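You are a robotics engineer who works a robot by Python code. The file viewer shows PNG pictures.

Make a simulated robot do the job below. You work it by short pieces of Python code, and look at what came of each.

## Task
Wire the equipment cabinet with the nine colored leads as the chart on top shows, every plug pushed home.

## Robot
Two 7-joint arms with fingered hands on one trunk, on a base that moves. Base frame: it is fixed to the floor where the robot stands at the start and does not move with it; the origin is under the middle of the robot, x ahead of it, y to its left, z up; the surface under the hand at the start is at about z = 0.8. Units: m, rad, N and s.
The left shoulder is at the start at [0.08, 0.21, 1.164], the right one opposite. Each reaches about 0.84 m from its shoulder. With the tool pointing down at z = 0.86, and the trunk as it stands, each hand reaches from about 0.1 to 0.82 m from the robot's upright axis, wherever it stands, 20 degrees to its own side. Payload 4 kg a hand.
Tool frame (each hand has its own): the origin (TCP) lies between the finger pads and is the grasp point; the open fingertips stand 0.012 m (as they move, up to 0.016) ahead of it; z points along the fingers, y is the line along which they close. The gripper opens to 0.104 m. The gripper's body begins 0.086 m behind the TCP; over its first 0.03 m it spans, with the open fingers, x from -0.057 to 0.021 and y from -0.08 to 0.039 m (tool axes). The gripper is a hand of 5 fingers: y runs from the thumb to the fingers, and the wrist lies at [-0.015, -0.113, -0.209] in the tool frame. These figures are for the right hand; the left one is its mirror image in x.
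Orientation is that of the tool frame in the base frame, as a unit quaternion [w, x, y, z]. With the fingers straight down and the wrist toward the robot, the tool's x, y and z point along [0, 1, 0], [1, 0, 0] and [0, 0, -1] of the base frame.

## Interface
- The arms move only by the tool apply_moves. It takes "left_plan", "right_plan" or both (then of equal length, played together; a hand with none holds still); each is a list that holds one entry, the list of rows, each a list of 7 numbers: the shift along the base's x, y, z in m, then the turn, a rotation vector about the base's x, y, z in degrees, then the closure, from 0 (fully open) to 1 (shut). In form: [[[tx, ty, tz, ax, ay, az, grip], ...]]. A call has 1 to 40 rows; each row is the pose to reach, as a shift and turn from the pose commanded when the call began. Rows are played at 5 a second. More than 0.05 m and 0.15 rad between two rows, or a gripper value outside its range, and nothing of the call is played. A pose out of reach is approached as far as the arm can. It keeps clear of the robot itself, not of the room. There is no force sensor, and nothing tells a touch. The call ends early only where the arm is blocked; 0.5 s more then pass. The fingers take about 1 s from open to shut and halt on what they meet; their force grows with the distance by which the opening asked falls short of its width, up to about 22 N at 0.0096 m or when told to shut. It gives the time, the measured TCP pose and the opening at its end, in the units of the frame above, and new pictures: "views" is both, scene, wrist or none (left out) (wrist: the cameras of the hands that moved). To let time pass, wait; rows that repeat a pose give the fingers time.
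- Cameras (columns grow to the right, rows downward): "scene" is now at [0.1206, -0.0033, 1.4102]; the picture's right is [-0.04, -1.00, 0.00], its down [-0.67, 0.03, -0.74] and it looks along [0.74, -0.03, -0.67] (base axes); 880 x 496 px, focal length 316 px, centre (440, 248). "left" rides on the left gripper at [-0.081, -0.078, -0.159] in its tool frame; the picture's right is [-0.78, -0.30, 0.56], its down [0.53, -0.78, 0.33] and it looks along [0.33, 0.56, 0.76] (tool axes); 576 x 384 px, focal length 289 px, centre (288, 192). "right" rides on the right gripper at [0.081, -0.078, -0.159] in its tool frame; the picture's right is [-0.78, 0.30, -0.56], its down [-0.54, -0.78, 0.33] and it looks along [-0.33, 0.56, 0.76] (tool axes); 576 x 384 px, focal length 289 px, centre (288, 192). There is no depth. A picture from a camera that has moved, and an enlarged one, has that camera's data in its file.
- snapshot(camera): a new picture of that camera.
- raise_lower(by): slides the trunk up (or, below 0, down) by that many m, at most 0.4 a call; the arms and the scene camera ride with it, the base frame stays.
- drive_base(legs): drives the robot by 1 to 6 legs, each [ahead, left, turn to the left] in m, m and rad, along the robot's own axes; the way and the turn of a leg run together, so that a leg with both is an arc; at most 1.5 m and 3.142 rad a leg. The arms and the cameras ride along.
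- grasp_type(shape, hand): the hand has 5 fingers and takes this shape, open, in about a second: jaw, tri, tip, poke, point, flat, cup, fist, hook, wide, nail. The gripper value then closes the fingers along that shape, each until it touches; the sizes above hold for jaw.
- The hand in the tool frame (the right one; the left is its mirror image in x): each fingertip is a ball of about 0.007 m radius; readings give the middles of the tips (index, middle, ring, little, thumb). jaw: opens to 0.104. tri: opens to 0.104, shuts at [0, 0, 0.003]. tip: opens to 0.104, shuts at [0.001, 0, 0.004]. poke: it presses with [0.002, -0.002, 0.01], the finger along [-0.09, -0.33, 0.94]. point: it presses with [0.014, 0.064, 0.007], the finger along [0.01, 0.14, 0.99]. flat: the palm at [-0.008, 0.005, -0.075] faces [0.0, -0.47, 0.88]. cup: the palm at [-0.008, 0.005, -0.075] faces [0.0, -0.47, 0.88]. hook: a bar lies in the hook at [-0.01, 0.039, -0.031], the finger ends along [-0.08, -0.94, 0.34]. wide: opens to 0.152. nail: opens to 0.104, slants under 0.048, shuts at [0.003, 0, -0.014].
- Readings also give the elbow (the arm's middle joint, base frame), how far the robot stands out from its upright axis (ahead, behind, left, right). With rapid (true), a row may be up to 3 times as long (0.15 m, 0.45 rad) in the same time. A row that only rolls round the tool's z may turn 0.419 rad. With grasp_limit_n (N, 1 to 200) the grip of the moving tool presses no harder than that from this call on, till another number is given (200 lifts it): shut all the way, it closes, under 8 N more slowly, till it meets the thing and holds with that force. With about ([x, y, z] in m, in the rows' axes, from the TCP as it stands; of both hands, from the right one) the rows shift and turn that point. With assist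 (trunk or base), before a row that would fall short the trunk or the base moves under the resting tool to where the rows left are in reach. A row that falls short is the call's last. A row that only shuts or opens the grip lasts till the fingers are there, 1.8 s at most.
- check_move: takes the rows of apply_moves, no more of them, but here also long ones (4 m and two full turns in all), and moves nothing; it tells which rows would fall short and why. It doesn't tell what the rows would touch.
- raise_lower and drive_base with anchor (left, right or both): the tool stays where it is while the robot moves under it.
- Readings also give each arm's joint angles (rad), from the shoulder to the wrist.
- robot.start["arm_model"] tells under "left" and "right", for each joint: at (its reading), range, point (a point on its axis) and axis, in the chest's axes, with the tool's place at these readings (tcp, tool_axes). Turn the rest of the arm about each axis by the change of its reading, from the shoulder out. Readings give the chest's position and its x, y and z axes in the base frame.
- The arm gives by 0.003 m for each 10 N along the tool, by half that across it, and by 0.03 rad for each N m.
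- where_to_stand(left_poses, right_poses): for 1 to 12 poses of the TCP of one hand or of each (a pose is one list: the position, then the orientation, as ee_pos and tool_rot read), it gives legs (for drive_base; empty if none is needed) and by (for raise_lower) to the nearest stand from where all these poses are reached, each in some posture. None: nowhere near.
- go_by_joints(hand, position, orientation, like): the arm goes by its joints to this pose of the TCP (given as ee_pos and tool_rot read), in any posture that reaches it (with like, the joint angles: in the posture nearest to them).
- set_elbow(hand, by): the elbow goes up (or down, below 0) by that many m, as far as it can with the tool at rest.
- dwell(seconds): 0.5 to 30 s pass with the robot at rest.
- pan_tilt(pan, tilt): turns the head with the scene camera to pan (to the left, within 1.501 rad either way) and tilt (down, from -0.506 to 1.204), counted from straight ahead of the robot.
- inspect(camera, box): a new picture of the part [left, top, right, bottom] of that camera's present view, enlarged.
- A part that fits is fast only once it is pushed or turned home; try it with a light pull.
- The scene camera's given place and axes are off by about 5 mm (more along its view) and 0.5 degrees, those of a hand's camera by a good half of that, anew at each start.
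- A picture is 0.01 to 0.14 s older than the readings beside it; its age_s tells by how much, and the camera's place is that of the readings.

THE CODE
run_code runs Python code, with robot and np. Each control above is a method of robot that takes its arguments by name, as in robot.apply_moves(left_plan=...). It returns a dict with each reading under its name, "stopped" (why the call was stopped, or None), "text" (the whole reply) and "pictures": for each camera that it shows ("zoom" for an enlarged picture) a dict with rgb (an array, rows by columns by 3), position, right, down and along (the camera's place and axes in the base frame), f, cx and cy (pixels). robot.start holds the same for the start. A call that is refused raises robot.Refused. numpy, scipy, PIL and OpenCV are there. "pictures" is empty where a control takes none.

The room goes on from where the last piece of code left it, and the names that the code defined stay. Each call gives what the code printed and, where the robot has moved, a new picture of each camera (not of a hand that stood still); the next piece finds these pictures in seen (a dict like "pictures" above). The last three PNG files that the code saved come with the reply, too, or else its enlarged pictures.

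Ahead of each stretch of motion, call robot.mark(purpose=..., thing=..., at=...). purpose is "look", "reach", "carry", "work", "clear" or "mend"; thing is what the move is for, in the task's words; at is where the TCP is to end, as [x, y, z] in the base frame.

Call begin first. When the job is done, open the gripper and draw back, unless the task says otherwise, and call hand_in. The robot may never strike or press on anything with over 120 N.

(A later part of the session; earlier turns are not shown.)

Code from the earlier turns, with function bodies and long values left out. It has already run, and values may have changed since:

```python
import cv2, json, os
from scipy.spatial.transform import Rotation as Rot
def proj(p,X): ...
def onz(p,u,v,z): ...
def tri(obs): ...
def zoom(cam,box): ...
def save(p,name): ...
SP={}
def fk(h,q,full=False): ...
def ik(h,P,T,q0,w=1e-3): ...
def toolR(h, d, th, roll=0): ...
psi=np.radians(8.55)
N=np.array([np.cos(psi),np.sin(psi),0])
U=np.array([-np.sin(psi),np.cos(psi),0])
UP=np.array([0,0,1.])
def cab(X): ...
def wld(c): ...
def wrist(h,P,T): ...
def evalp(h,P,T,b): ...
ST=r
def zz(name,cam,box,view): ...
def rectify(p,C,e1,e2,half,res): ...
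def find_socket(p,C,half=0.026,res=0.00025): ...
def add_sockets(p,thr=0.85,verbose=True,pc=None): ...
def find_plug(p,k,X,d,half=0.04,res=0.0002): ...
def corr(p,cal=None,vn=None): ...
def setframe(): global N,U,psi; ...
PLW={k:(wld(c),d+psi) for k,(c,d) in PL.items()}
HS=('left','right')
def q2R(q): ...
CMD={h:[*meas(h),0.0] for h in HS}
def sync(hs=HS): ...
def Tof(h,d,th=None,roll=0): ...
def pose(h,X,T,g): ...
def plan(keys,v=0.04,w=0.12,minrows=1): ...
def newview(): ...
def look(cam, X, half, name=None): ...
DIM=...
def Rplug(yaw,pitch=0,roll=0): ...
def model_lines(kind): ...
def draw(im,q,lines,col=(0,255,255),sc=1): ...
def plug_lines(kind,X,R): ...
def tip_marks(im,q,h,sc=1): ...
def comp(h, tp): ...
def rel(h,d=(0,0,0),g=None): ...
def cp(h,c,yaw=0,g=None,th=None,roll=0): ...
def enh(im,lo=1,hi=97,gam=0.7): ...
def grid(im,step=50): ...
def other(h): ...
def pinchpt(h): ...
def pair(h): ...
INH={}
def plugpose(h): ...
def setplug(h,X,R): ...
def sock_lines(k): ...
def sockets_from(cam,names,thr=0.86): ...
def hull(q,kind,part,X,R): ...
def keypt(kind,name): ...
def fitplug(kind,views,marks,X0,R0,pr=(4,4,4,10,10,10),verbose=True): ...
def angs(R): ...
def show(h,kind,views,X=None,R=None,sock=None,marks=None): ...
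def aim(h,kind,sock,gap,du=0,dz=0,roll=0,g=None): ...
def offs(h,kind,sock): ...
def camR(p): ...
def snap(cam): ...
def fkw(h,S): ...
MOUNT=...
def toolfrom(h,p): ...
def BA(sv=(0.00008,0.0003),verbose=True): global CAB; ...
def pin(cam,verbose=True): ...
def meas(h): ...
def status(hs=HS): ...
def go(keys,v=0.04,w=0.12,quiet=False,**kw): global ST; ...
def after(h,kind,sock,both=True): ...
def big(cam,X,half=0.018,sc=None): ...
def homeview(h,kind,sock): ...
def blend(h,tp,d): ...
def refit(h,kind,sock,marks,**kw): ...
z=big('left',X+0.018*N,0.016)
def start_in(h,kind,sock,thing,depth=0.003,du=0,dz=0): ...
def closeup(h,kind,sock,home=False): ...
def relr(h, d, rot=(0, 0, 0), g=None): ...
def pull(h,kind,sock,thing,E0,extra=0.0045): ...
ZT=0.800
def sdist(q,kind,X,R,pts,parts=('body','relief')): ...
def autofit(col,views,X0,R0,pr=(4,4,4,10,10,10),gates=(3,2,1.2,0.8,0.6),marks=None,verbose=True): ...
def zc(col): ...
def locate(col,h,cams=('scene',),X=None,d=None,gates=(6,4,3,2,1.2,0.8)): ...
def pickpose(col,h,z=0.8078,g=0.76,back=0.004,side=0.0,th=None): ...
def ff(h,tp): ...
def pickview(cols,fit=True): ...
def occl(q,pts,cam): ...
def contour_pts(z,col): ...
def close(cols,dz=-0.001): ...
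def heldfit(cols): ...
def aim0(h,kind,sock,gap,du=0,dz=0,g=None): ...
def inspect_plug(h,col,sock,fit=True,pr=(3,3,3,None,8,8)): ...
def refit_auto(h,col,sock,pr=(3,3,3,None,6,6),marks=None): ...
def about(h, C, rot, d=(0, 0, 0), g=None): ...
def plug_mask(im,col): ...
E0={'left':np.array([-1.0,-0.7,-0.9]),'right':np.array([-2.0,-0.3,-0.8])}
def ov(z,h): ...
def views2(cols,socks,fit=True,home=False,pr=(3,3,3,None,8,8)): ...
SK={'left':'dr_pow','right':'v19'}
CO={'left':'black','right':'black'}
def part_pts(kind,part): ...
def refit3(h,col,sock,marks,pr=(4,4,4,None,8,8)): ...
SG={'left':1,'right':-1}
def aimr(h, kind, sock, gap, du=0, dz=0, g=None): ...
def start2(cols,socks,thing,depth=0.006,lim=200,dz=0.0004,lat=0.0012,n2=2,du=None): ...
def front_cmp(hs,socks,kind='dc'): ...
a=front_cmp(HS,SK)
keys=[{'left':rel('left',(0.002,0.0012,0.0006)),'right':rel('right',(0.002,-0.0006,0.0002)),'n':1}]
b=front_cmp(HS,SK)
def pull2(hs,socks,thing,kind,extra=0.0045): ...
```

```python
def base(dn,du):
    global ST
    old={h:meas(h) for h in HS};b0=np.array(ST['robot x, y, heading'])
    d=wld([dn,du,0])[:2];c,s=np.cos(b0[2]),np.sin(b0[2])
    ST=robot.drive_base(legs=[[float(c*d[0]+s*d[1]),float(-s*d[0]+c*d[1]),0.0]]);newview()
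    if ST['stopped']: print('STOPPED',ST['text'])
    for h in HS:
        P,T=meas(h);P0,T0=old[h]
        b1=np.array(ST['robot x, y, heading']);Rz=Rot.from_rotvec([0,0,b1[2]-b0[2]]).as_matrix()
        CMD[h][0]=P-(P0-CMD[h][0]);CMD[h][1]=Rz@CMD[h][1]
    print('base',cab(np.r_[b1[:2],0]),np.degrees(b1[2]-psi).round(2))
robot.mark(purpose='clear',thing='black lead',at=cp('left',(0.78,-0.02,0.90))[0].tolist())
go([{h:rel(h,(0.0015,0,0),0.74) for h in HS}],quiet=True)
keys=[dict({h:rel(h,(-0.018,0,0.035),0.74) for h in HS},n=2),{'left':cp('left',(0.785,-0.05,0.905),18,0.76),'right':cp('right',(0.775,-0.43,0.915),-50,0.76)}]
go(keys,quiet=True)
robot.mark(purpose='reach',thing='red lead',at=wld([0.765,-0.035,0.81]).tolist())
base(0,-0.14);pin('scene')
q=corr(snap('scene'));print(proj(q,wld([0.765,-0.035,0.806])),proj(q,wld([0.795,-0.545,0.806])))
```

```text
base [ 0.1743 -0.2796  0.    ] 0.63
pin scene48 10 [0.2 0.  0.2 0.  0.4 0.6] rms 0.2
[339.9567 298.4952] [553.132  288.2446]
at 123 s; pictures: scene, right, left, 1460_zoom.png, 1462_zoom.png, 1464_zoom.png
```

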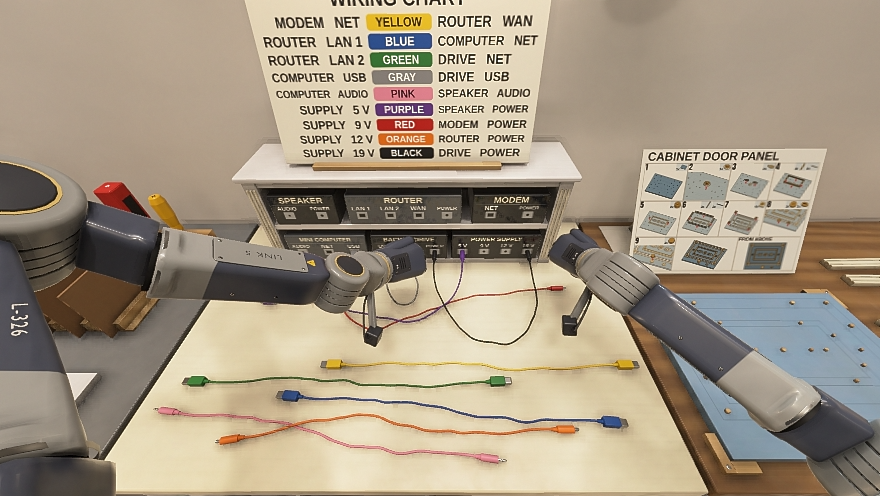

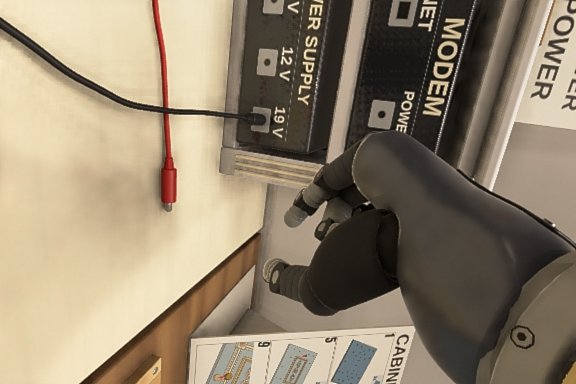

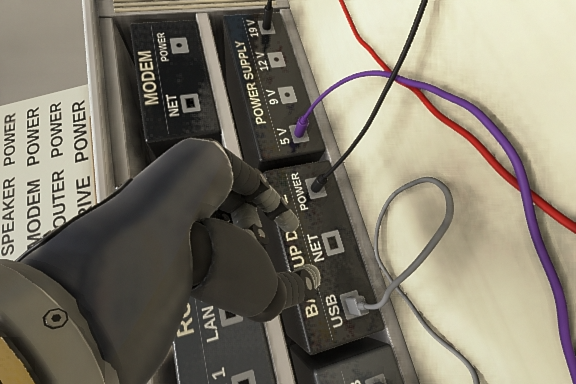

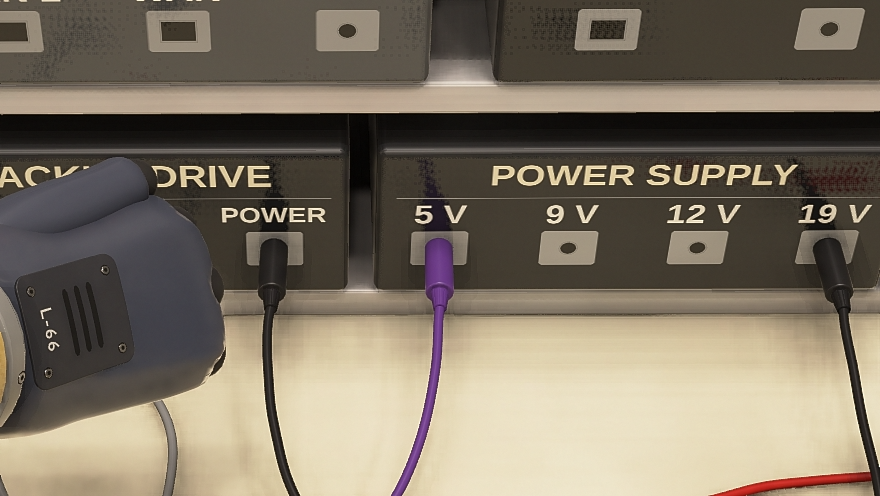

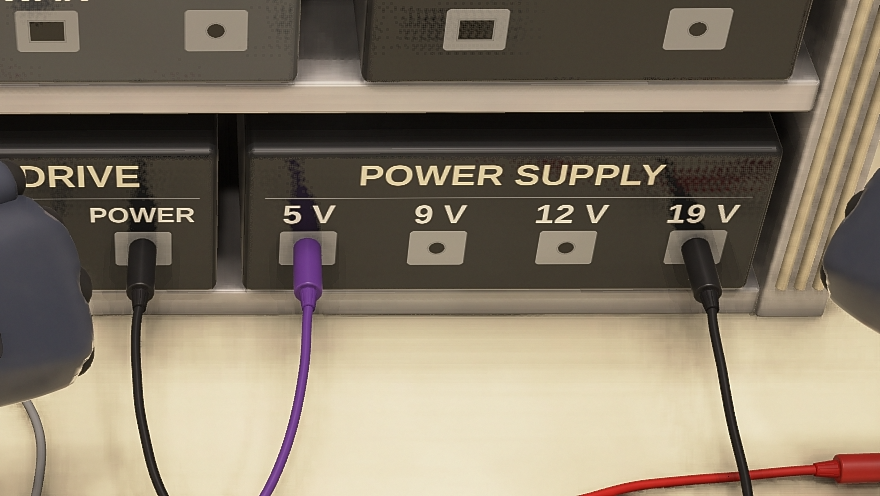

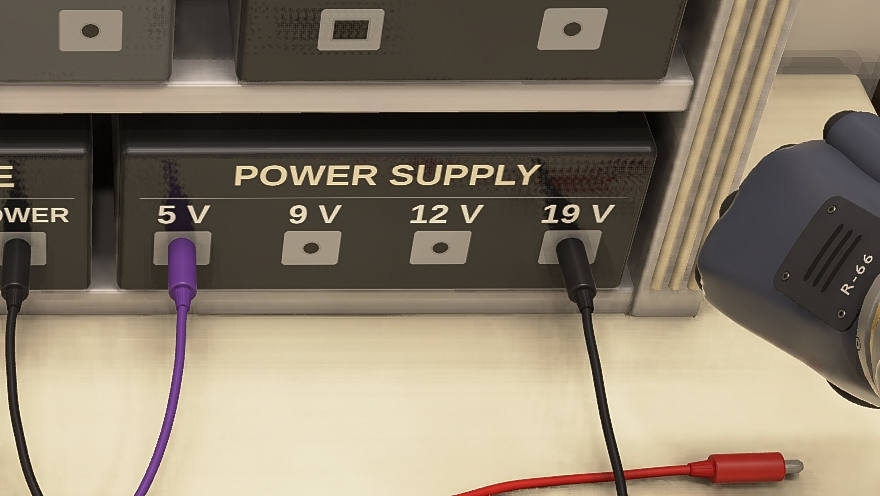

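```python
E0={'left':np.array([-0.8,-0.8,-0.7]),'right':np.array([-2.2,-0.4,-0.8])}
pin('right');b=locate('red','right',('scene','right'),wld([0.795,-0.545,0.806]),psi-np.radians(87))
pr=ff('right',pickpose('red','right',z=0.8072,th=30,back=0.001))
keys=[{'left':cp('left',(0.755,-0.05,0.865),28,0.76),'right':blend('right',pr,(0,-0.005,0.035))}]
robot.mark(purpose='reach',thing='red lead',at=keys[0]['left'][0].tolist())
go(keys);pin('left');pin('scene')
z=big('left',wld([0.765,-0.035,0.806]),0.05)
save(np.vstack([b,np.hstack([grid(enh(z['rgb'])),enh(big('scene',wld([0.75,0.04,0.8]),0.1)['rgb'])])]),'g.png')
```

```text
pin right48 2 [-0.3 -0.5  0.5  0.7 -0.7  0.2] rms 0.49
red right [ 0.7958 -0.5542  0.8048] yaw -87.3 [208, 209]
NOT MOVED right hand would fall short: row 1, 2, 3, 4, 5, 6, 7 (row 1: joint 5, 7 at its end (1 is at the shoulder); short by 0.005 m and 0.052 rad; another posture of the arm reaches the last pose; with assist the robot looks for a place from which the rows are in reach)
left fingertips at the last pose, as now bent (base frame): [[0.764, 0.037, 0.865], [0.723, 0.037, 0.905], [0.725, 0.042, 0.922], [0.725, 0.044, 0.935], [0.739, 0.07, 0.866]]
right fingertips at the last pose, as now bent (base frame): [[0.885, -0.437, 0.842], [0.858, -0.425, 0.891], [0.858, -0.435, 0.906], [0.858, -0.443, 0.917], [0.846, -0.445, 0.843]]
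Traceback (most recent call last):
  File "code82", line 6, in <module>
    go(keys);pin('left');pin('scene')
    ~~^^^^^^
  File "code32", line 15, in go
    if not c.startswith('every row is in reach') and not kw.pop('force',False): print('NOT MOVED',c);raise RuntimeError('reach')
                                                                                                     ^^^^^^^^^^^^^^^^^^^^^^^^^^^
RuntimeError: reach
at 123 s; pictures: scene, 1473_zoom.png, 1475_zoom.png, 1477_zoom.png
```

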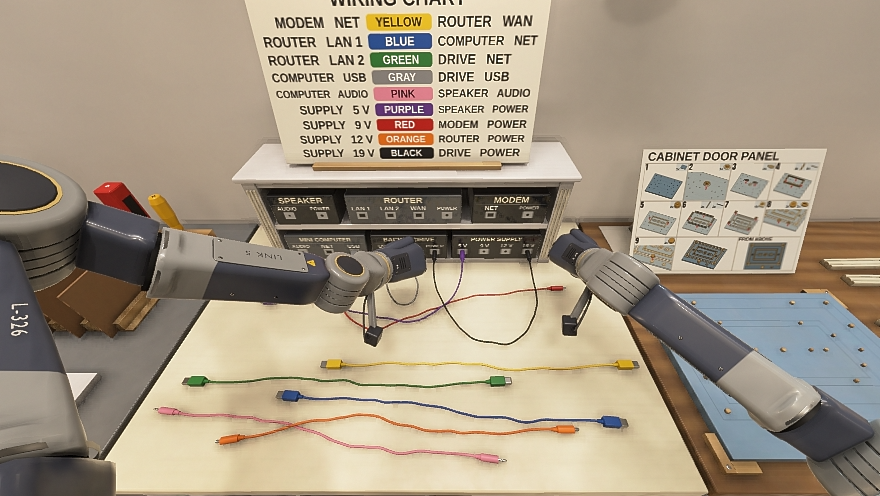

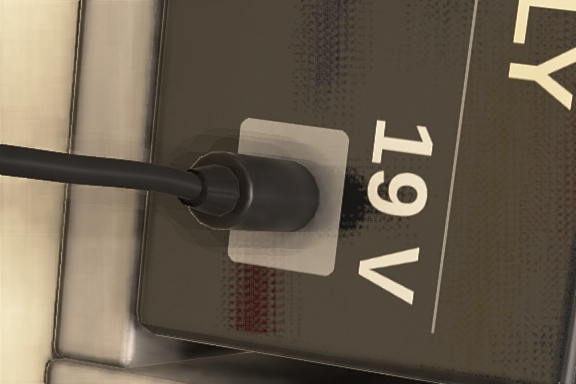

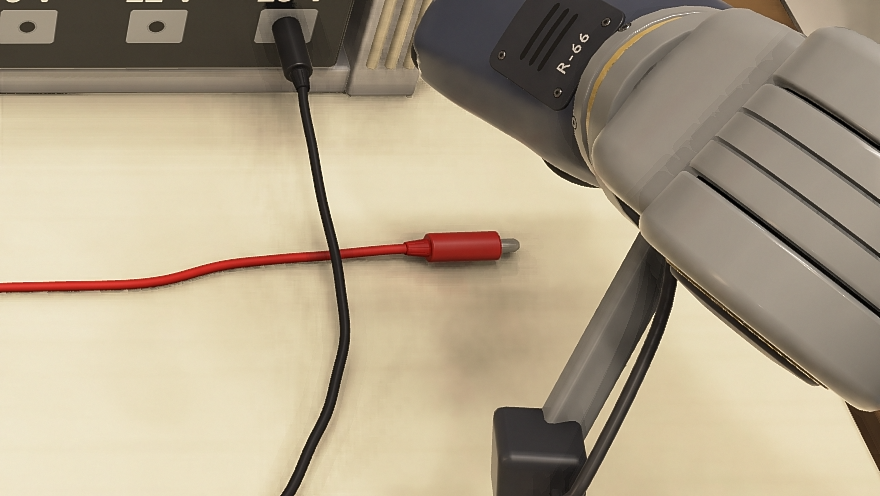

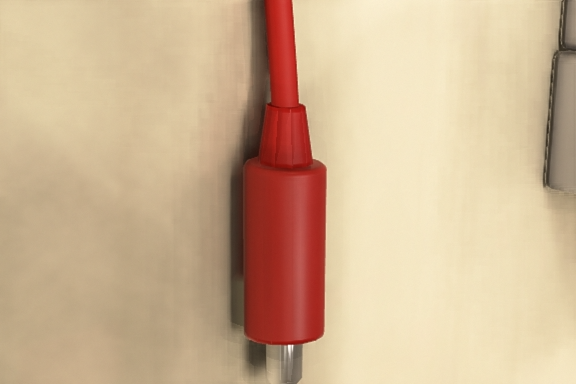

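```python
for h in HS: print(h,ST[h+'_joint angles'],ST[h+'_elbow'])
def tochest(P,T):
    A=np.array(ST['chest axes']).T;return A.T@(P-np.array(ST['chest position'])),A.T@T
for q0 in([0.35,1.3,-1.8,1.25,0.44,-1.5,0.87],ST['right_joint angles']):
    for nm,tp in(('cur',CMD['right']),('hover',keys[0]['right'])):
        q,e=ik('right',*tochest(tp[0],tp[1]),np.array(q0));print(nm,q.round(2),round(e,4))
save(np.zeros((8,8,3),np.uint8),'g.png')
```

```text
left [0.497, 1.789, -2.21, 1.705, 0.127, -0.511, 0.859] [0.4855, 0.1579, 1.2392]
right [1.079, 1.059, -1.538, 1.801, -2.85, 1.014, 3.0] [0.4669, -0.6683, 1.0149]
cur [ 0.96  1.61 -1.99  1.78  0.32 -0.83  0.55] 0.0
hover [ 0.68  1.32 -1.74  1.37  0.52 -1.22  0.76] 0.0
cur [ 1.07  1.05 -1.52  1.78 -2.84  1.    2.98] 0.0027
hover [ 0.63  0.81 -0.83  1.35 -2.84  1.29  2.98] 0.0568
at 123 s; pictures: g.png
```

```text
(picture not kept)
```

```python
def R2q(T): q=Rot.from_matrix(T).as_quat();return [float(q[3]),float(q[0]),float(q[1]),float(q[2])]
def simj(h,q1):
    q0=np.array(ST[h+'_joint angles']);A=np.array(ST['chest axes']).T;c=np.array(ST['chest position'])
    for s in np.linspace(0,1,9):
        P,T=fk(h,q0+s*(q1-q0));P=c+A@P;T=A@T
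        print(round(s,2),cab(P).round(3),'cam',cab(P+T@MOUNT[h][0]).round(3),'knuckle',cab(P+T@np.array([0.05*SG[h],0.03,-0.04])).round(3))
tp=blend('right',pr,(-0.012,-0.003,0.075))
q1,e=ik('right',*tochest(tp[0],tp[1]),np.array([0.68,1.32,-1.74,1.37,0.52,-1.22,0.76]));print(q1,e);simj('right',q1)
```

```text
[ 0.7147  1.3895 -1.6896  1.4722  0.5856 -1.3066  0.7368] 8.890252255392616e-07
0.0 [ 0.769 -0.565  0.919] cam [ 0.597 -0.484  0.961] knuckle [ 0.793 -0.547  0.983]
0.12 [ 0.769 -0.462  0.91 ] cam [ 0.583 -0.459  0.968] knuckle [ 0.79  -0.447  0.975]
0.25 [ 0.767 -0.382  0.943] cam [ 0.584 -0.435  0.982] knuckle [ 0.781 -0.379  1.012]
0.38 [ 0.782 -0.344  0.999] cam [ 0.599 -0.411  1.001] knuckle [ 0.788 -0.359  1.068]
0.5 [ 0.818 -0.355  1.045] cam [ 0.628 -0.392  1.022] knuckle [ 0.816 -0.384  1.11 ]
0.62 [ 0.86  -0.404  1.054] cam [ 0.667 -0.385  1.036] knuckle [ 0.851 -0.439  1.114]
0.75 [ 0.881 -0.468  1.015] cam [ 0.703 -0.39   1.03 ] knuckle [ 0.872 -0.5    1.078]
0.88 [ 0.858 -0.524  0.948] cam [ 0.718 -0.402  1.007] knuckle [ 0.863 -0.55   1.013]
1.0 [ 0.786 -0.554  0.886] cam [ 0.701 -0.409  0.983] knuckle [ 0.817 -0.576  0.945]
at 123 s; pictures: none, as the robot has not moved
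```

```python
def pathbox(h,q1):
    q0=np.array(ST[h+'_joint angles']);A=np.array(ST['chest axes']).T;c=np.array(ST['chest position']);pts=[];tc=[]
    for s in np.linspace(0,1,15):
        P,T=fk(h,q0+s*(q1-q0));P=c+A@P;T=A@T;tc.append(cab(P))
        pts+=[cab(P+T@np.array(o)) for o in([0,0.025,0.01],[0,-0.025,0.01],MOUNT[h][0],[0.055*SG[h],0.035,-0.04])]
    pts=np.array(pts);tc=np.array(tc);d=tc[-1]-tc[0];t=np.clip((tc-tc[0])@d/(d@d),0,1)
    return pts[:,0].max().round(3),pts[:,2].min().round(3),pts[:,1].max().round(3),np.linalg.norm(tc-tc[0]-t[:,None]*d,axis=1).max().round(3)
for n_,u_,z_,yaw,th in[(0.72,-0.57,0.90,-80,40),(0.70,-0.58,0.90,-60,40),(0.73,-0.58,0.90,-45,40),(0.74,-0.58,0.90,-30,40),(0.75,-0.58,0.91,-40,45),(0.70,-0.60,0.90,-85,35)]:
    tp=cp('right',(n_,u_,z_),yaw,None,th)
    for q0 in([0.68,1.32,-1.74,1.37,0.52,-1.22,0.76],[1.0,1.05,-1.5,1.8,0.3,-1.0,0]):
        q1,e=ik('right',*tochest(tp[0],tp[1]),np.array(q0));print((n_,u_,z_,yaw,th),q1.round(2),pathbox('right',q1))
```

```text
(0.72, -0.57, 0.9, -80, 40) [ 0.86  1.44 -1.81  1.81  0.46 -1.41  0.76] (np.float64(0.842), np.float64(0.895), np.float64(-0.304), np.float64(0.271))
(0.72, -0.57, 0.9, -80, 40) [ 0.89  0.99 -1.46  1.81  0.13 -1.55  0.32] (np.float64(0.843), np.float64(0.895), np.float64(-0.326), np.float64(0.277))
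(0.7, -0.58, 0.9, -60, 40) [ 1.13  1.52 -1.91  1.98  0.42 -1.01  0.56] (np.float64(0.799), np.float64(0.895), np.float64(-0.329), np.float64(0.238))
(0.7, -0.58, 0.9, -60, 40) [ 1.23  1.02 -1.6   1.98  0.32 -1.2   0.03] (np.float64(0.809), np.float64(0.895), np.float64(-0.35), np.float64(0.238))
(0.73, -0.58, 0.9, -45, 40) [ 1.16  1.64 -1.98  1.87  0.53 -0.6   0.37] (np.float64(0.799), np.float64(0.893), np.float64(-0.352), np.float64(0.2))
(0.73, -0.58, 0.9, -45, 40) [ 1.27  1.15 -1.62  1.87  0.62 -0.88 -0.25] (np.float64(0.821), np.float64(0.895), np.float64(-0.368), np.float64(0.205))
(0.74, -0.58, 0.9, -30, 40) [ 1.11  1.84 -2.18  1.76  0.41 -0.14  0.51] (np.float64(0.799), np.float64(0.866), np.float64(-0.385), np.float64(0.175))
(0.74, -0.58, 0.9, -30, 40) [ 1.32  1.15 -1.57  1.76  1.05 -0.74 -0.81] (np.float64(0.831), np.float64(0.895), np.float64(-0.382), np.float64(0.184))
(0.75, -0.58, 0.91, -40, 45) [ 1.14  1.66 -2.    1.83  0.43 -0.52  0.38] (np.float64(0.799), np.float64(0.89), np.float64(-0.357), np.float64(0.192))
(0.75, -0.58, 0.91, -40, 45) [ 1.26  1.21 -1.65  1.83  0.62 -0.76 -0.31] (np.float64(0.825), np.float64(0.899), np.float64(-0.369), np.float64(0.199))
(0.7, -0.6, 0.9, -85, 35) [ 0.99  1.44 -1.78  1.86  0.51 -1.39  0.77] (np.float64(0.835), np.float64(0.894), np.float64(-0.325), np.float64(0.255))
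(0.7, -0.6, 0.9, -85, 35) [ 1.01  0.97 -1.43  1.86  0.2  -1.55  0.33] (np.float64(0.835), np.float64(0.894), np.float64(-0.343), np.float64(0.266))
at 123 s; pictures: none, as the robot has not moved
```

```python
def byjoints(h,tp,like):
    global ST
    ST=robot.go_by_joints(hand=h,position=[float(x) for x in tp[0]],orientation=R2q(tp[1]),like=like);newview()
    CMD[h][0],CMD[h][1]=tp[0].copy(),tp[1].copy();print(ST['stopped'],ST[h+'_joint angles']);status([h])
robot.mark(purpose='reach',thing='red lead',at=pr[0].tolist())
byjoints('right',cp('right',(0.75,-0.58,0.91),-40,None,45),[1.14,1.66,-2.0,1.83,0.43,-0.52,0.38])
keys=[{'left':cp('left',(0.755,-0.05,0.865),28,0.76),'right':blend('right',pr,(0,-0.005,0.035))}]
go(keys);pin('left');pin('scene');print([ST[h+'_joint angles'] for h in HS])
z=big('left',wld([0.765,-0.035,0.806]),0.05)
save(np.hstack([grid(enh(z['rgb'])),enh(big('scene',wld([0.75,0.04,0.8]),0.1)['rgb'])]),'g.png')
```

```text
None [1.159, 1.644, -1.981, 1.84, 0.449, -0.525, 0.339]
right pinch [ 0.7499 -0.5791  0.9086] err mm [-0.   0.9 -1.4] deg [0.  0.1 0. ] w 0.0239 idx [-0.5 19.4  3.7] th [ -1.1 -19.6   3.2]
left pinch [ 0.7529 -0.0497  0.8666] err mm [-2.1  0.3  1.6] deg [-0.2  0.1  0.1] w 0.0253 idx [-0.3 20.2  4.1] th [  0.1 -20.8   2.9]
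right pinch [ 0.7989 -0.5579  0.8429] err mm [ 0.9 -0.1 -0.1] deg [0.  0.2 0.1] w 0.0239 idx [-0.5 19.4  3.7] th [ -1.1 -19.6   3.2]
pin left50 4 [ 0.6 -0.4  0.3  0.7  1.7 -1.1] rms 0.2
pin scene50 13 [ 0.1 -0.   0.2 -0.1  0.4  0.2] rms 0.21
[[0.878, 1.649, -2.239, 1.796, -0.141, -0.52, 0.895], [0.686, 1.354, -1.777, 1.382, 0.553, -1.208, 0.792]]
at 131 s; pictures: scene, right, left, g.png
```

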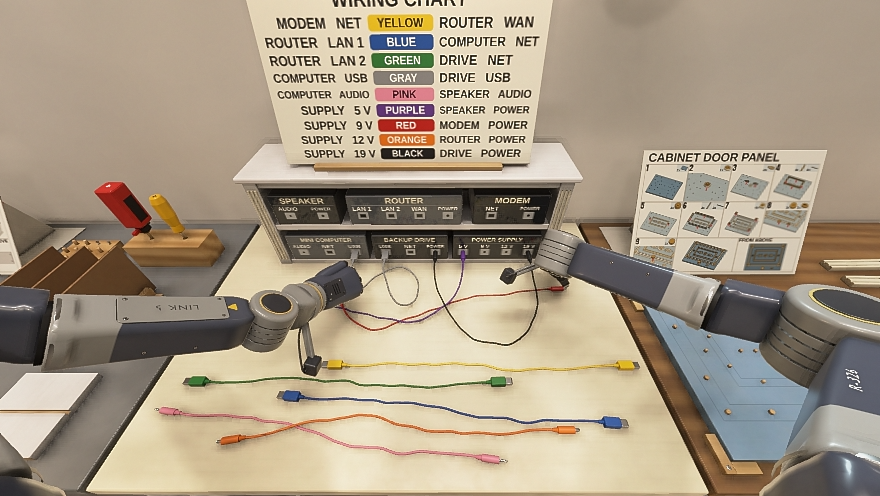

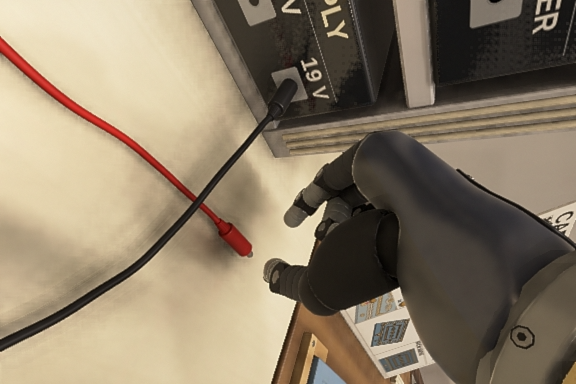

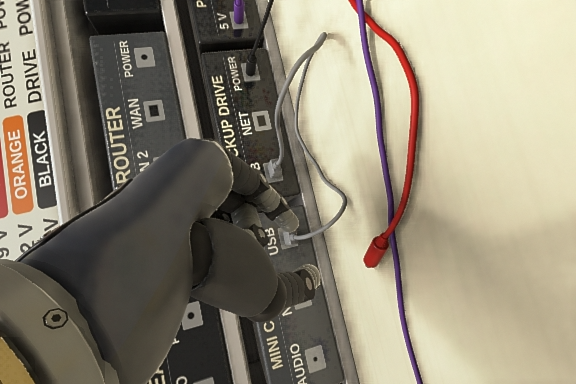

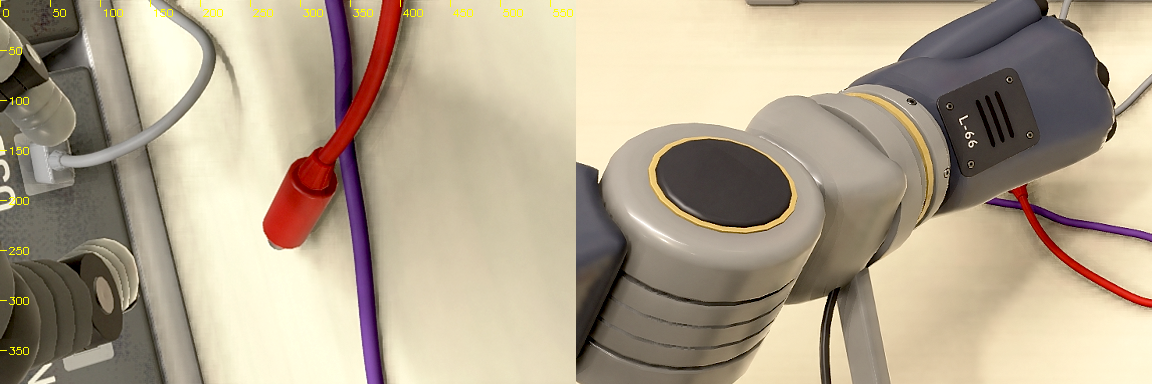

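```python
q=corr(z);A=onz(q,285,230,0.8058);B=onz(q,316,178,0.8058);X=(A+B)/2;d=np.arctan2(*(A-B)[[1,0]])
a=locate('red','left',('left',),X,d)
def cable_at(col,cam,X,half=0.014,show_=False):
    X=np.r_[X[:2],ZT+0.002];zz_=big(cam,X,0.04);q=corr(zz_)
    im,ok,g=rectify(q,X,-U,-N,0.035,0.00025);m=plug_mask(im,col)&ok
    jj,ii=np.nonzero(m);P=np.c_[g[ii],g[jj]];c=P[np.argmin(np.linalg.norm(P,axis=1))]
    for it in range(3):
        s=P[np.linalg.norm(P-c,axis=1)<half];c0=s.mean(0);v=np.linalg.svd(s-c0,full_matrices=False)[2][0];c=c0-(c0@v)*v
    Y=X-c[0]*U-c[1]*N;dv=-v[0]*U-v[1]*N
    if dv@U<0: dv=-dv
    d=np.arctan2(dv[1],dv[0]);print(col,cam,'cord at',cab(Y),'yaw',np.degrees(d-psi).round(1));return Y,d
for u_ in(0.0,0.02,0.04): cable_at('purple','left',wld([0.75,u_,0]))
save(a,'g.png')
```

```text
red left [ 0.7622 -0.0324  0.8057] yaw 31.6 [136]
purple left cord at [ 0.751  -0.0003  0.802 ] yaw 73.8
purple left cord at [0.7551 0.0194 0.802 ] yaw 83.5
purple left cord at [0.7557 0.0402 0.802 ] yaw 92.3
at 131 s; pictures: g.png
```

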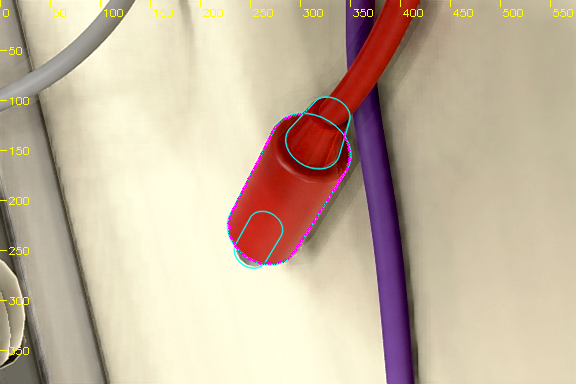

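```python
E0['left']=np.array([-1.8,0.2,0.8]);E0['right']=np.array([0.5,0,-0.3])
pr=ff('right',pickpose('red','right',z=0.8075,th=30,back=0.001))
p1=ff('left',pickpose('red','left',z=0.8078,g=0.81,back=-0.002));p2=ff('left',pickpose('red','left',z=0.8075,g=0.81,back=0.0045))
keys=[{'left':blend('left',p1,(0,0,0.02)),'right':blend('right',pr,(0,0,0.018)),'n':2},{'left':p1,'right':blend('right',pr,(0,0,0.003)),'n':2.5},{'left':p2,'right':pr,'n':2}]
robot.mark(purpose='reach',thing='red lead',at=p2[0].tolist())
go(keys,grasp_limit_n=2);pin('left');pin('right');pickview({'left':'red','right':'red'})
```

```text
left pinch [ 0.7564 -0.0344  0.8076] err mm [-3.8  0.5  0.9] deg [-0.2  0.2 -0. ] w 0.0199 idx [-0.1 17.2  4.1] th [  1.5 -18.4   2.6]
right pinch [ 0.7958 -0.5533  0.8089] err mm [ 0.6 -0.   1.1] deg [ 0.  0. -0.] w 0.0239 idx [-0.5 19.4  3.7] th [ -1.1 -19.6   3.2]
pin left51 4 [-0.3 -0.2  0.6  0.2 -0.2  0.5] rms 0.29
pin right51 no sockets
left pinch-plug (along, left, up) mm [-5.6  0.7  2. ]
right pinch-plug (along, left, up) mm [-1.   0.1  4.1]
at 133 s; pictures: scene, right, left, g.png
```

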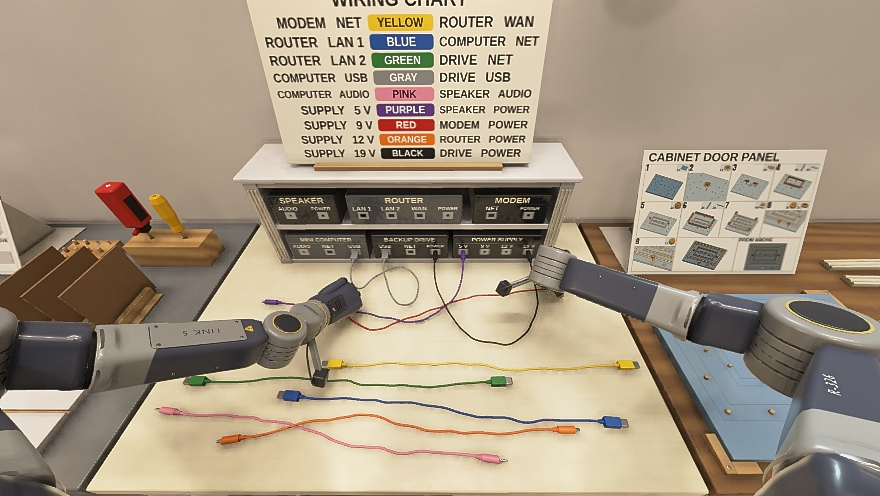

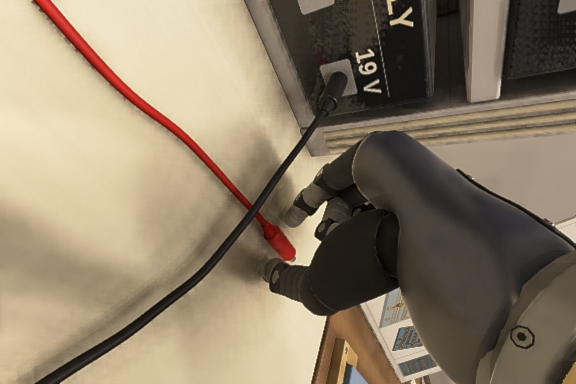

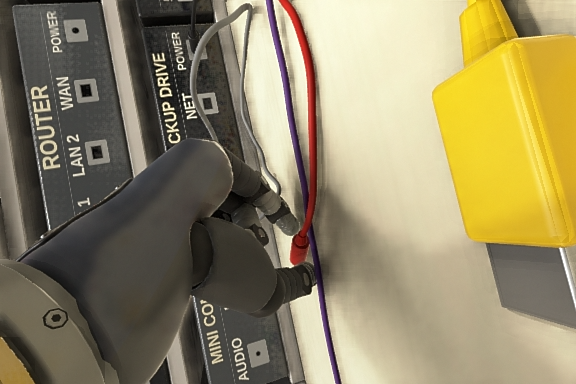

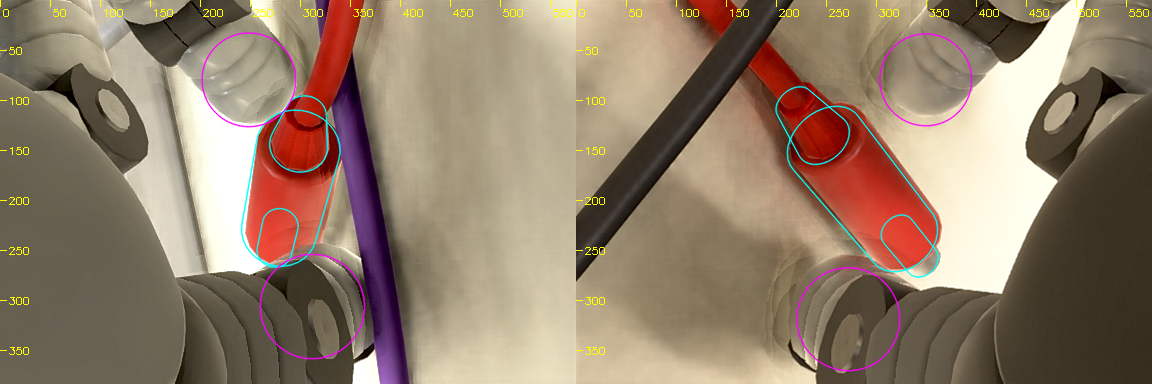

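```python
go([{'left':rel('left',(0,0,0),1.0)}],grasp_limit_n=2);pin('left');heldfit({'left':'red'})
for u_ in(0.005,0.02,0.035): cable_at('purple','left',wld([0.75,u_,0]))
print(ST['clock'])
```

```text
left pinch [ 0.7566 -0.0352  0.8096] err mm [-3.6 -0.2  2.9] deg [-0.4  0.1  0.3] w 0.0018 idx [ 0.1 12.8  5.7] th [  0.4 -11.6   2.9]
pin left52 4 [ 0.5 -0.3  0.6  0.9  1.5 -0.8] rms 0.29
red fit [ 0.2 -0.6  0.4 -0.   1.2  0.5] n [72] sd [0.9 0.6 0.4 0.1 1.4 1.8]
left in hand [ 4.2 -0.6 -2.6]
purple left cord at [0.7467 0.0056 0.802 ] yaw 79.5
purple left cord at [0.7484 0.0201 0.802 ] yaw 86.5
purple left cord at [0.7487 0.035  0.802 ] yaw 91.1
133.7
at 134 s; pictures: scene, left, g.png
```

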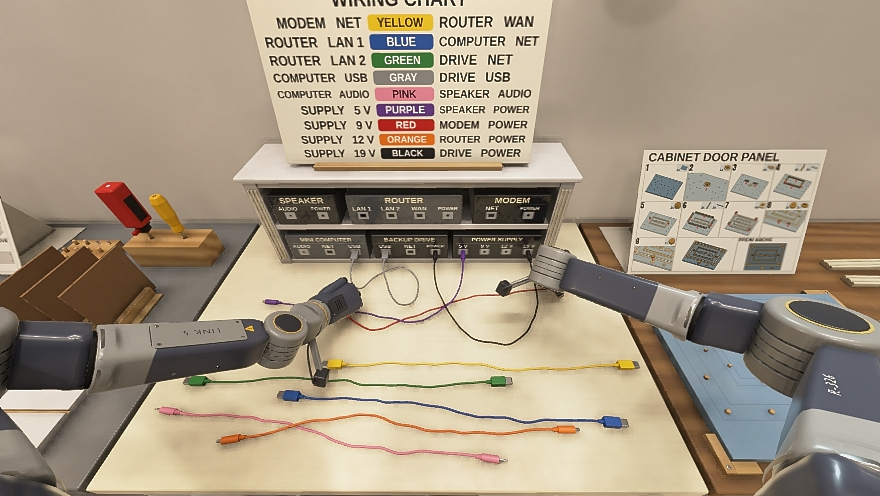

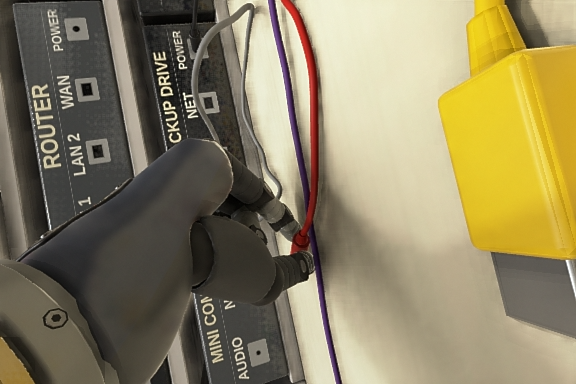

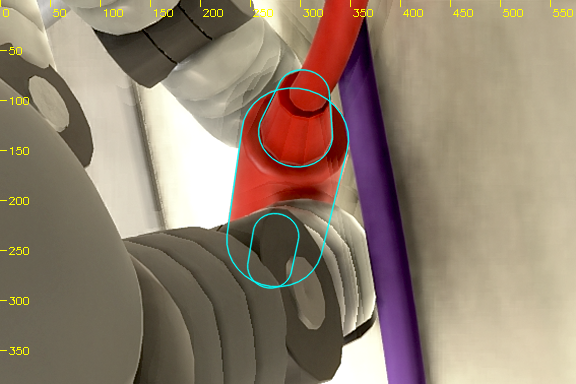

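```python
def place(h,X,yaw,g=None):
    x,Rh=INH[h];T=Rplug(yaw)@Rh.T;return (X-T@x-wld(E0[h]*1e-3),T,g)
E0['left']=np.array([-1.8,0.2,0.3])
tp=place('left',wld([0.750,0.020,0.8135]),psi+np.radians(86))
robot.mark(purpose='carry',thing='red lead',at=tp[0].tolist())
go([{'left':rel('left',(0,0,0.013)),'n':1.5},{'left':tp}],w=0.14);pin('left')
X,R=plugpose('left');z=big('left',X,0.03);X,R,m=autofit('red',[z],X,R,pr=(1,1.5,1.5,0.1,2,2));setplug('left',X,R);print(cab(X),angs(R),R.T@(X-pinchpt('left'))*1e3)
for du in(-0.05,-0.03,0.03,0.06): cable_at('purple','left',X+du*U)
pin('scene');cable_at('purple','scene',X+0.06*U)
save(np.hstack([show('left','dc',[z]),enh(big('scene',X,0.06)['rgb'])]),'g.png');print(ST['clock'])
```

```text
left pinch [0.7485 0.016  0.8173] err mm [-2.4  0.4  1.6] deg [-0.2 -0.3  0.4] w 0.0035 idx [-0.6 12.1  4.7] th [  0.1 -11.6   3.9]
pin left53 2 [ 0.8 -0.2 -0.1  0.5  1.3  0.7] rms 0.29
red fit [ 0.3 -0.1 -0.2 -0.  -1.1 -0.9] n [50] sd [0.9 0.5 0.4 0.1 1.4 1.8]
[0.7494 0.0202 0.8136] [85.4  0.9 -0.2] [ 4.5324 -0.5895 -2.7713]
purple left cord at [ 0.7437 -0.0294  0.802 ] yaw 85.2
purple left cord at [ 0.7467 -0.0093  0.802 ] yaw 78.6
purple left cord at [0.7542 0.0495 0.802 ] yaw 82.2
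purple left cord at [0.7494 0.0802 0.802 ] yaw 78.6
pin scene53 13 [ 0.2 -0.   0.2 -0.   0.4  0.4] rms 0.16
Traceback (most recent call last):
  File "code90", line 9, in <module>
    pin('scene');cable_at('purple','scene',X+0.06*U)
                 ~~~~~~~~^^^^^^^^^^^^^^^^^^^^^^^^^^^
  File "code87", line 6, in cable_at
    jj,ii=np.nonzero(m);P=np.c_[g[ii],g[jj]];c=P[np.argmin(np.linalg.norm(P,axis=1))]
                                                 ~~~~~~~~~^^^^^^^^^^^^^^^^^^^^^^^^^^
ValueError: attempt to get argmin of an empty sequence
at 138 s; pictures: scene, right, left, 1639_zoom.png, 1641_zoom.png, 1643_zoom.png
```

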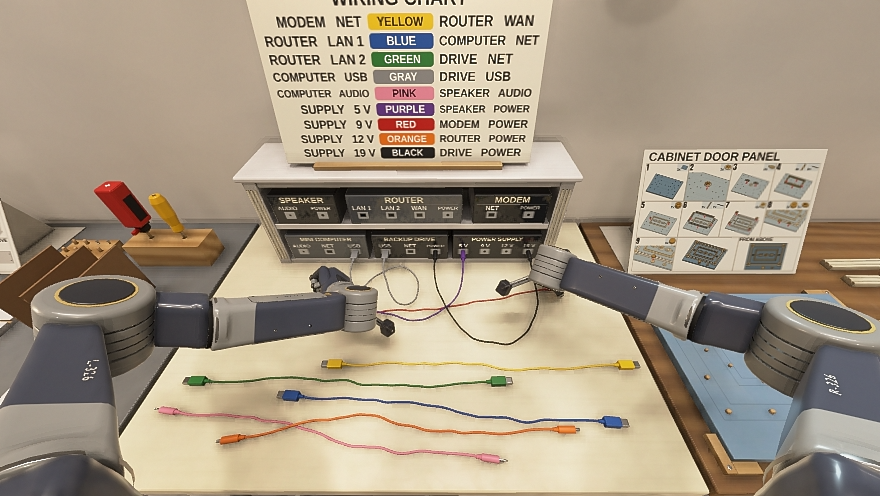

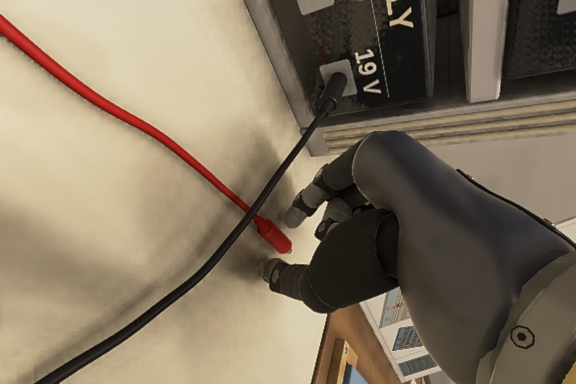

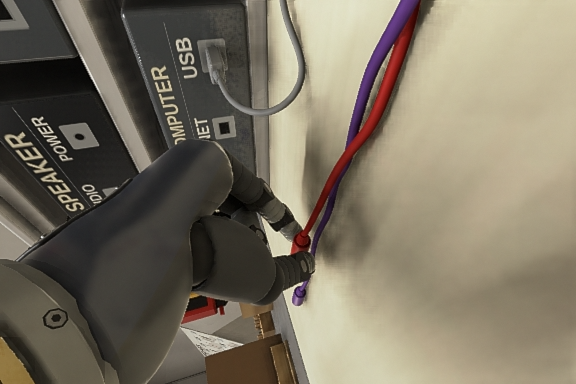

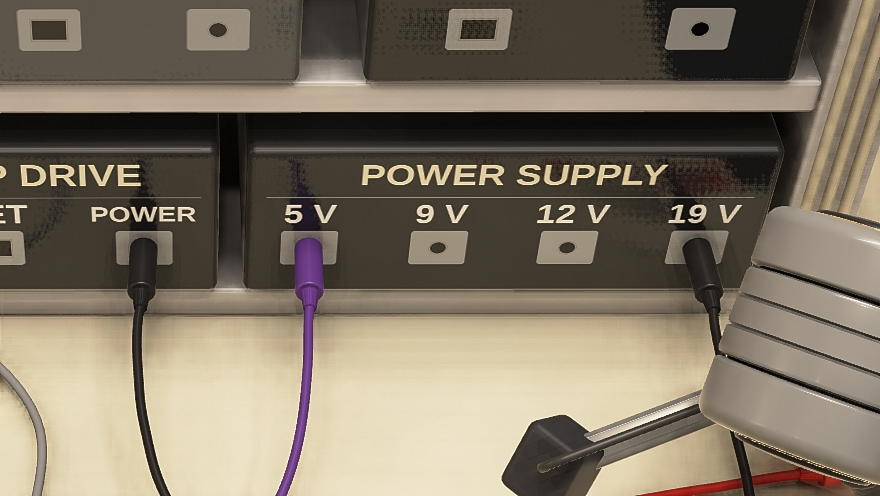

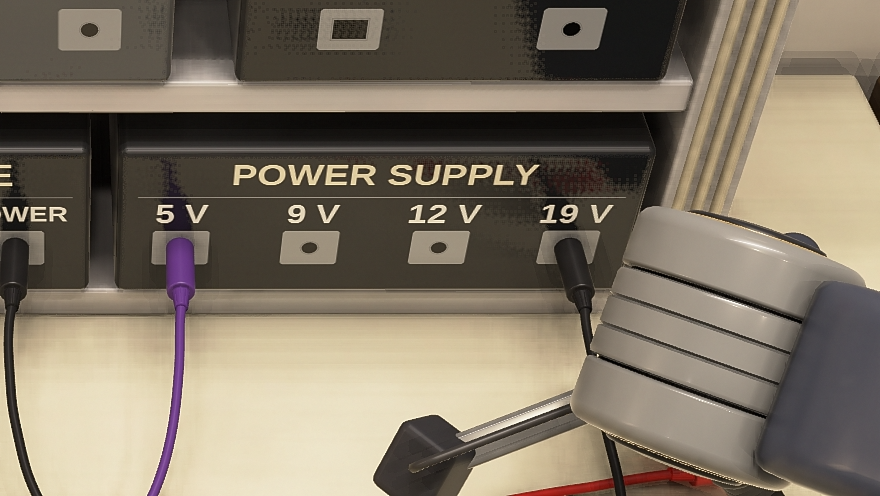

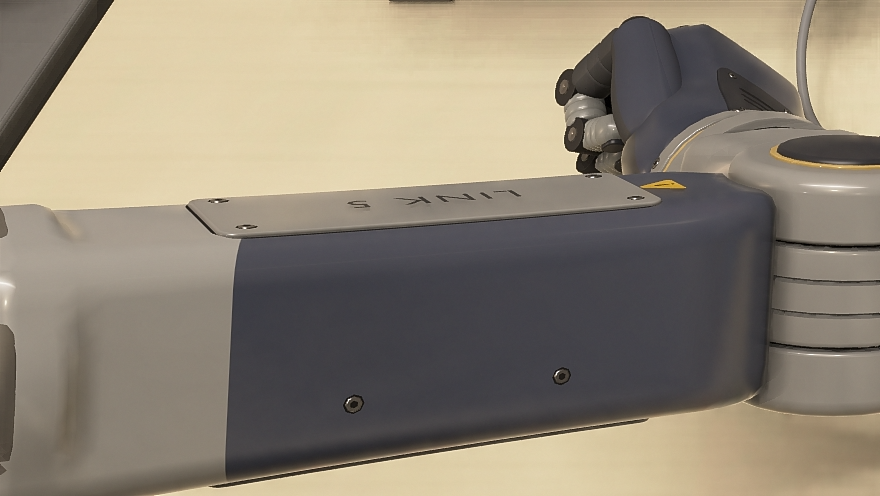

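```python
def pin(cam,verbose=True,_pin=pin):
    _pin(cam,verbose);save(np.zeros((2,2,3),np.uint8),'g.png')
go([{'left':rel('left',(0.0013,0,-0.0095)),'n':3}]);pin('left')
X,R=plugpose('left');X=X+0.003*UP;z=big('left',X,0.022);X,R,m=autofit('red',[z],X,R,pr=(1,1.5,2,0.1,3,2));setplug('left',X,R);print(cab(X),angs(R),R.T@(X-pinchpt('left'))*1e3)
save(show('left','dc',[z],marks=m),'g.png');print(ST['clock'])
```

```text
left pinch [0.7488 0.0145 0.8088] err mm [-3.4 -1.   2.6] deg [ 0.  -0.5  0.3] w 0.0035 idx [-0.6 12.1  4.7] th [  0.7 -11.5   4.2]
pin left54 1 [ 0.5 -0.2  0.3  0.4  1.4  0.5] rms 0.15
red fit [ 0.1  0.5  0.9 -0.  -0.4 -0.4] n [56] sd [0.9 0.6 0.5 0.1 2.2 1.9]
[0.7495 0.0192 0.8092] [85.   1.6 -0.4] [ 4.7496 -0.0827  1.0506]
139.3
at 140 s; pictures: scene, right, left, g.png
```

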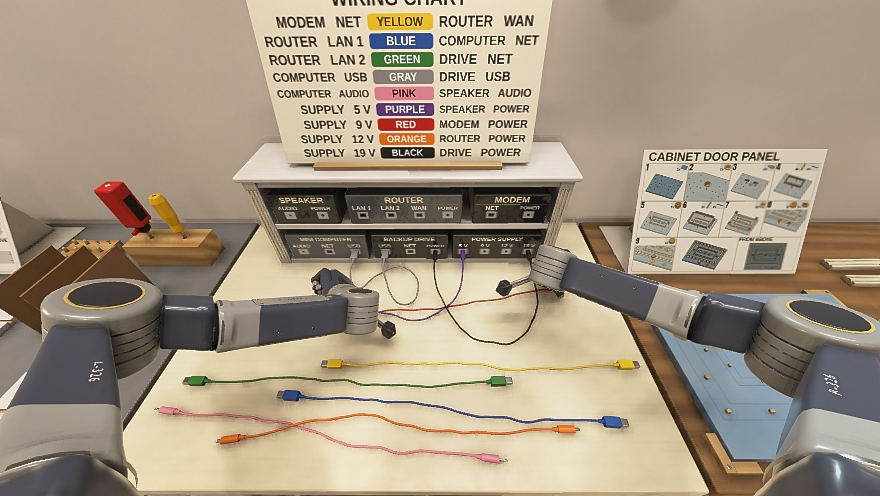

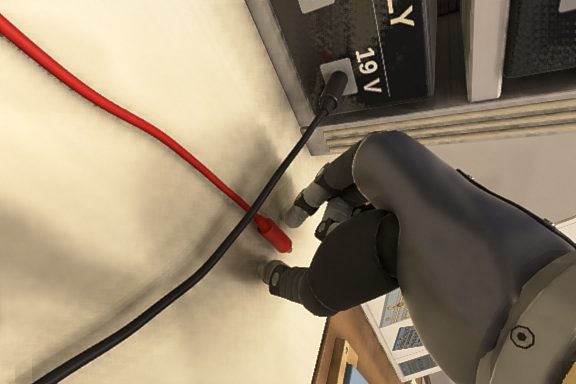

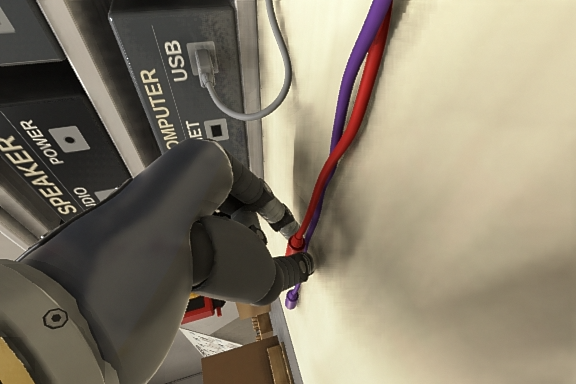

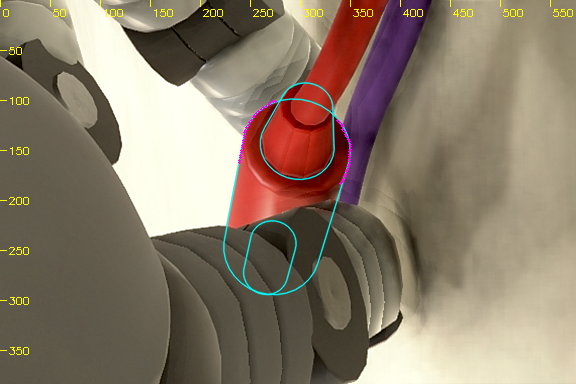

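```python
X,d=PLW['red','right'];a=locate('red','right',('right',),X+0.008*U,d)
E0['right']=np.array([0.6,0,0.3])
pr=ff('right',pickpose('red','right',z=0.8078,th=30,back=0.000,g=0.78))
robot.mark(purpose='reach',thing='red lead',at=pr[0].tolist())
go([{'right':pr,'n':2},{'right':(pr[0],pr[1],1.0)}],grasp_limit_n=2)
heldfit({'right':'red'});print(ST['left_grip_width'])
```

```text
red right [ 0.7953 -0.5449  0.8058] yaw -82.3 [156]
right pinch [ 0.7945 -0.545   0.8094] err mm [-0.2 -0.1  1.9] deg [-0.   0.2 -0.1] w 0.0242 idx [-0.3 17.7  2.5] th [  0.3 -17.8   3.6]
red fit [-2.   2.6 -1.8 -0.  -1.1 -0.7] n [136] sd [0.8 0.6 0.7 0.1 1.5 1.2]
right in hand [ 2.   2.6 -4.8]
0.0035
at 141 s; pictures: scene, right, g.png
```

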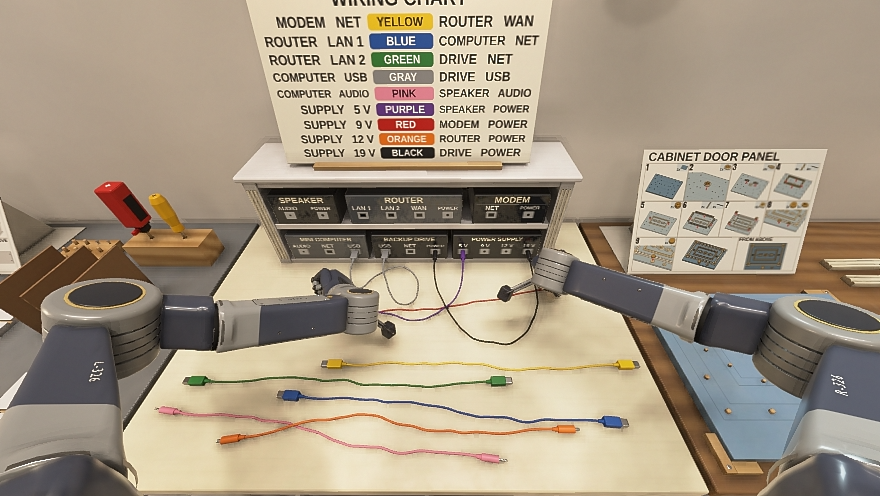

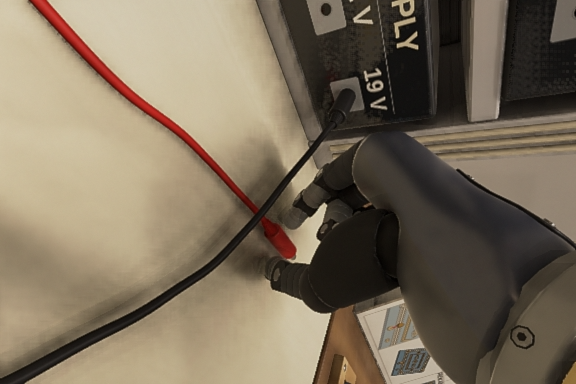

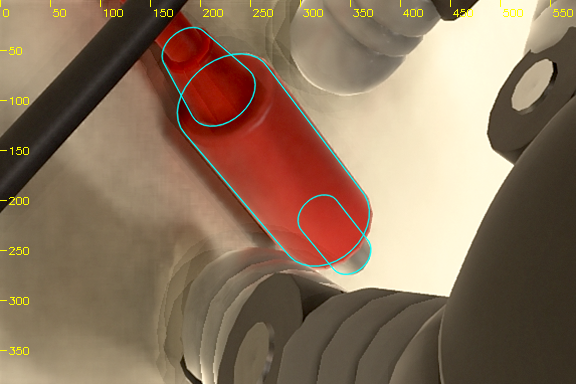

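```python
go([{'right':rel('right',(0,0,0.0015),1.0)},{'right':rel('right',(0,0,0.0015),1.0)}],grasp_limit_n=3)
X,d=PLW['red','right'];z=big('right',X,0.022);X,R,m=autofit('red',[z],X,Rplug(d),pr=(1,2,0.5,0.1,1,3));setplug('right',X,R);print(R.T@(X-pinchpt('right'))*1e3)
save(show('right','dc',[z]),'g.png')
```

```text
right pinch [ 0.7954 -0.5447  0.8087] err mm [ 0.6  0.2 -0.3] deg [ 0.   0.3 -0.1] w 0.0185 idx [ 0.  14.5  3.9] th [  0.2 -14.9   3.4]
red fit [-1.7  0.3 -0.2 -0.  -0.4 -0.5] n [108] sd [0.6 0.4 0.4 0.1 0.9 0.9]
[-1.4546  0.2318 -3.125 ]
at 142 s; pictures: scene, right, g.png
```

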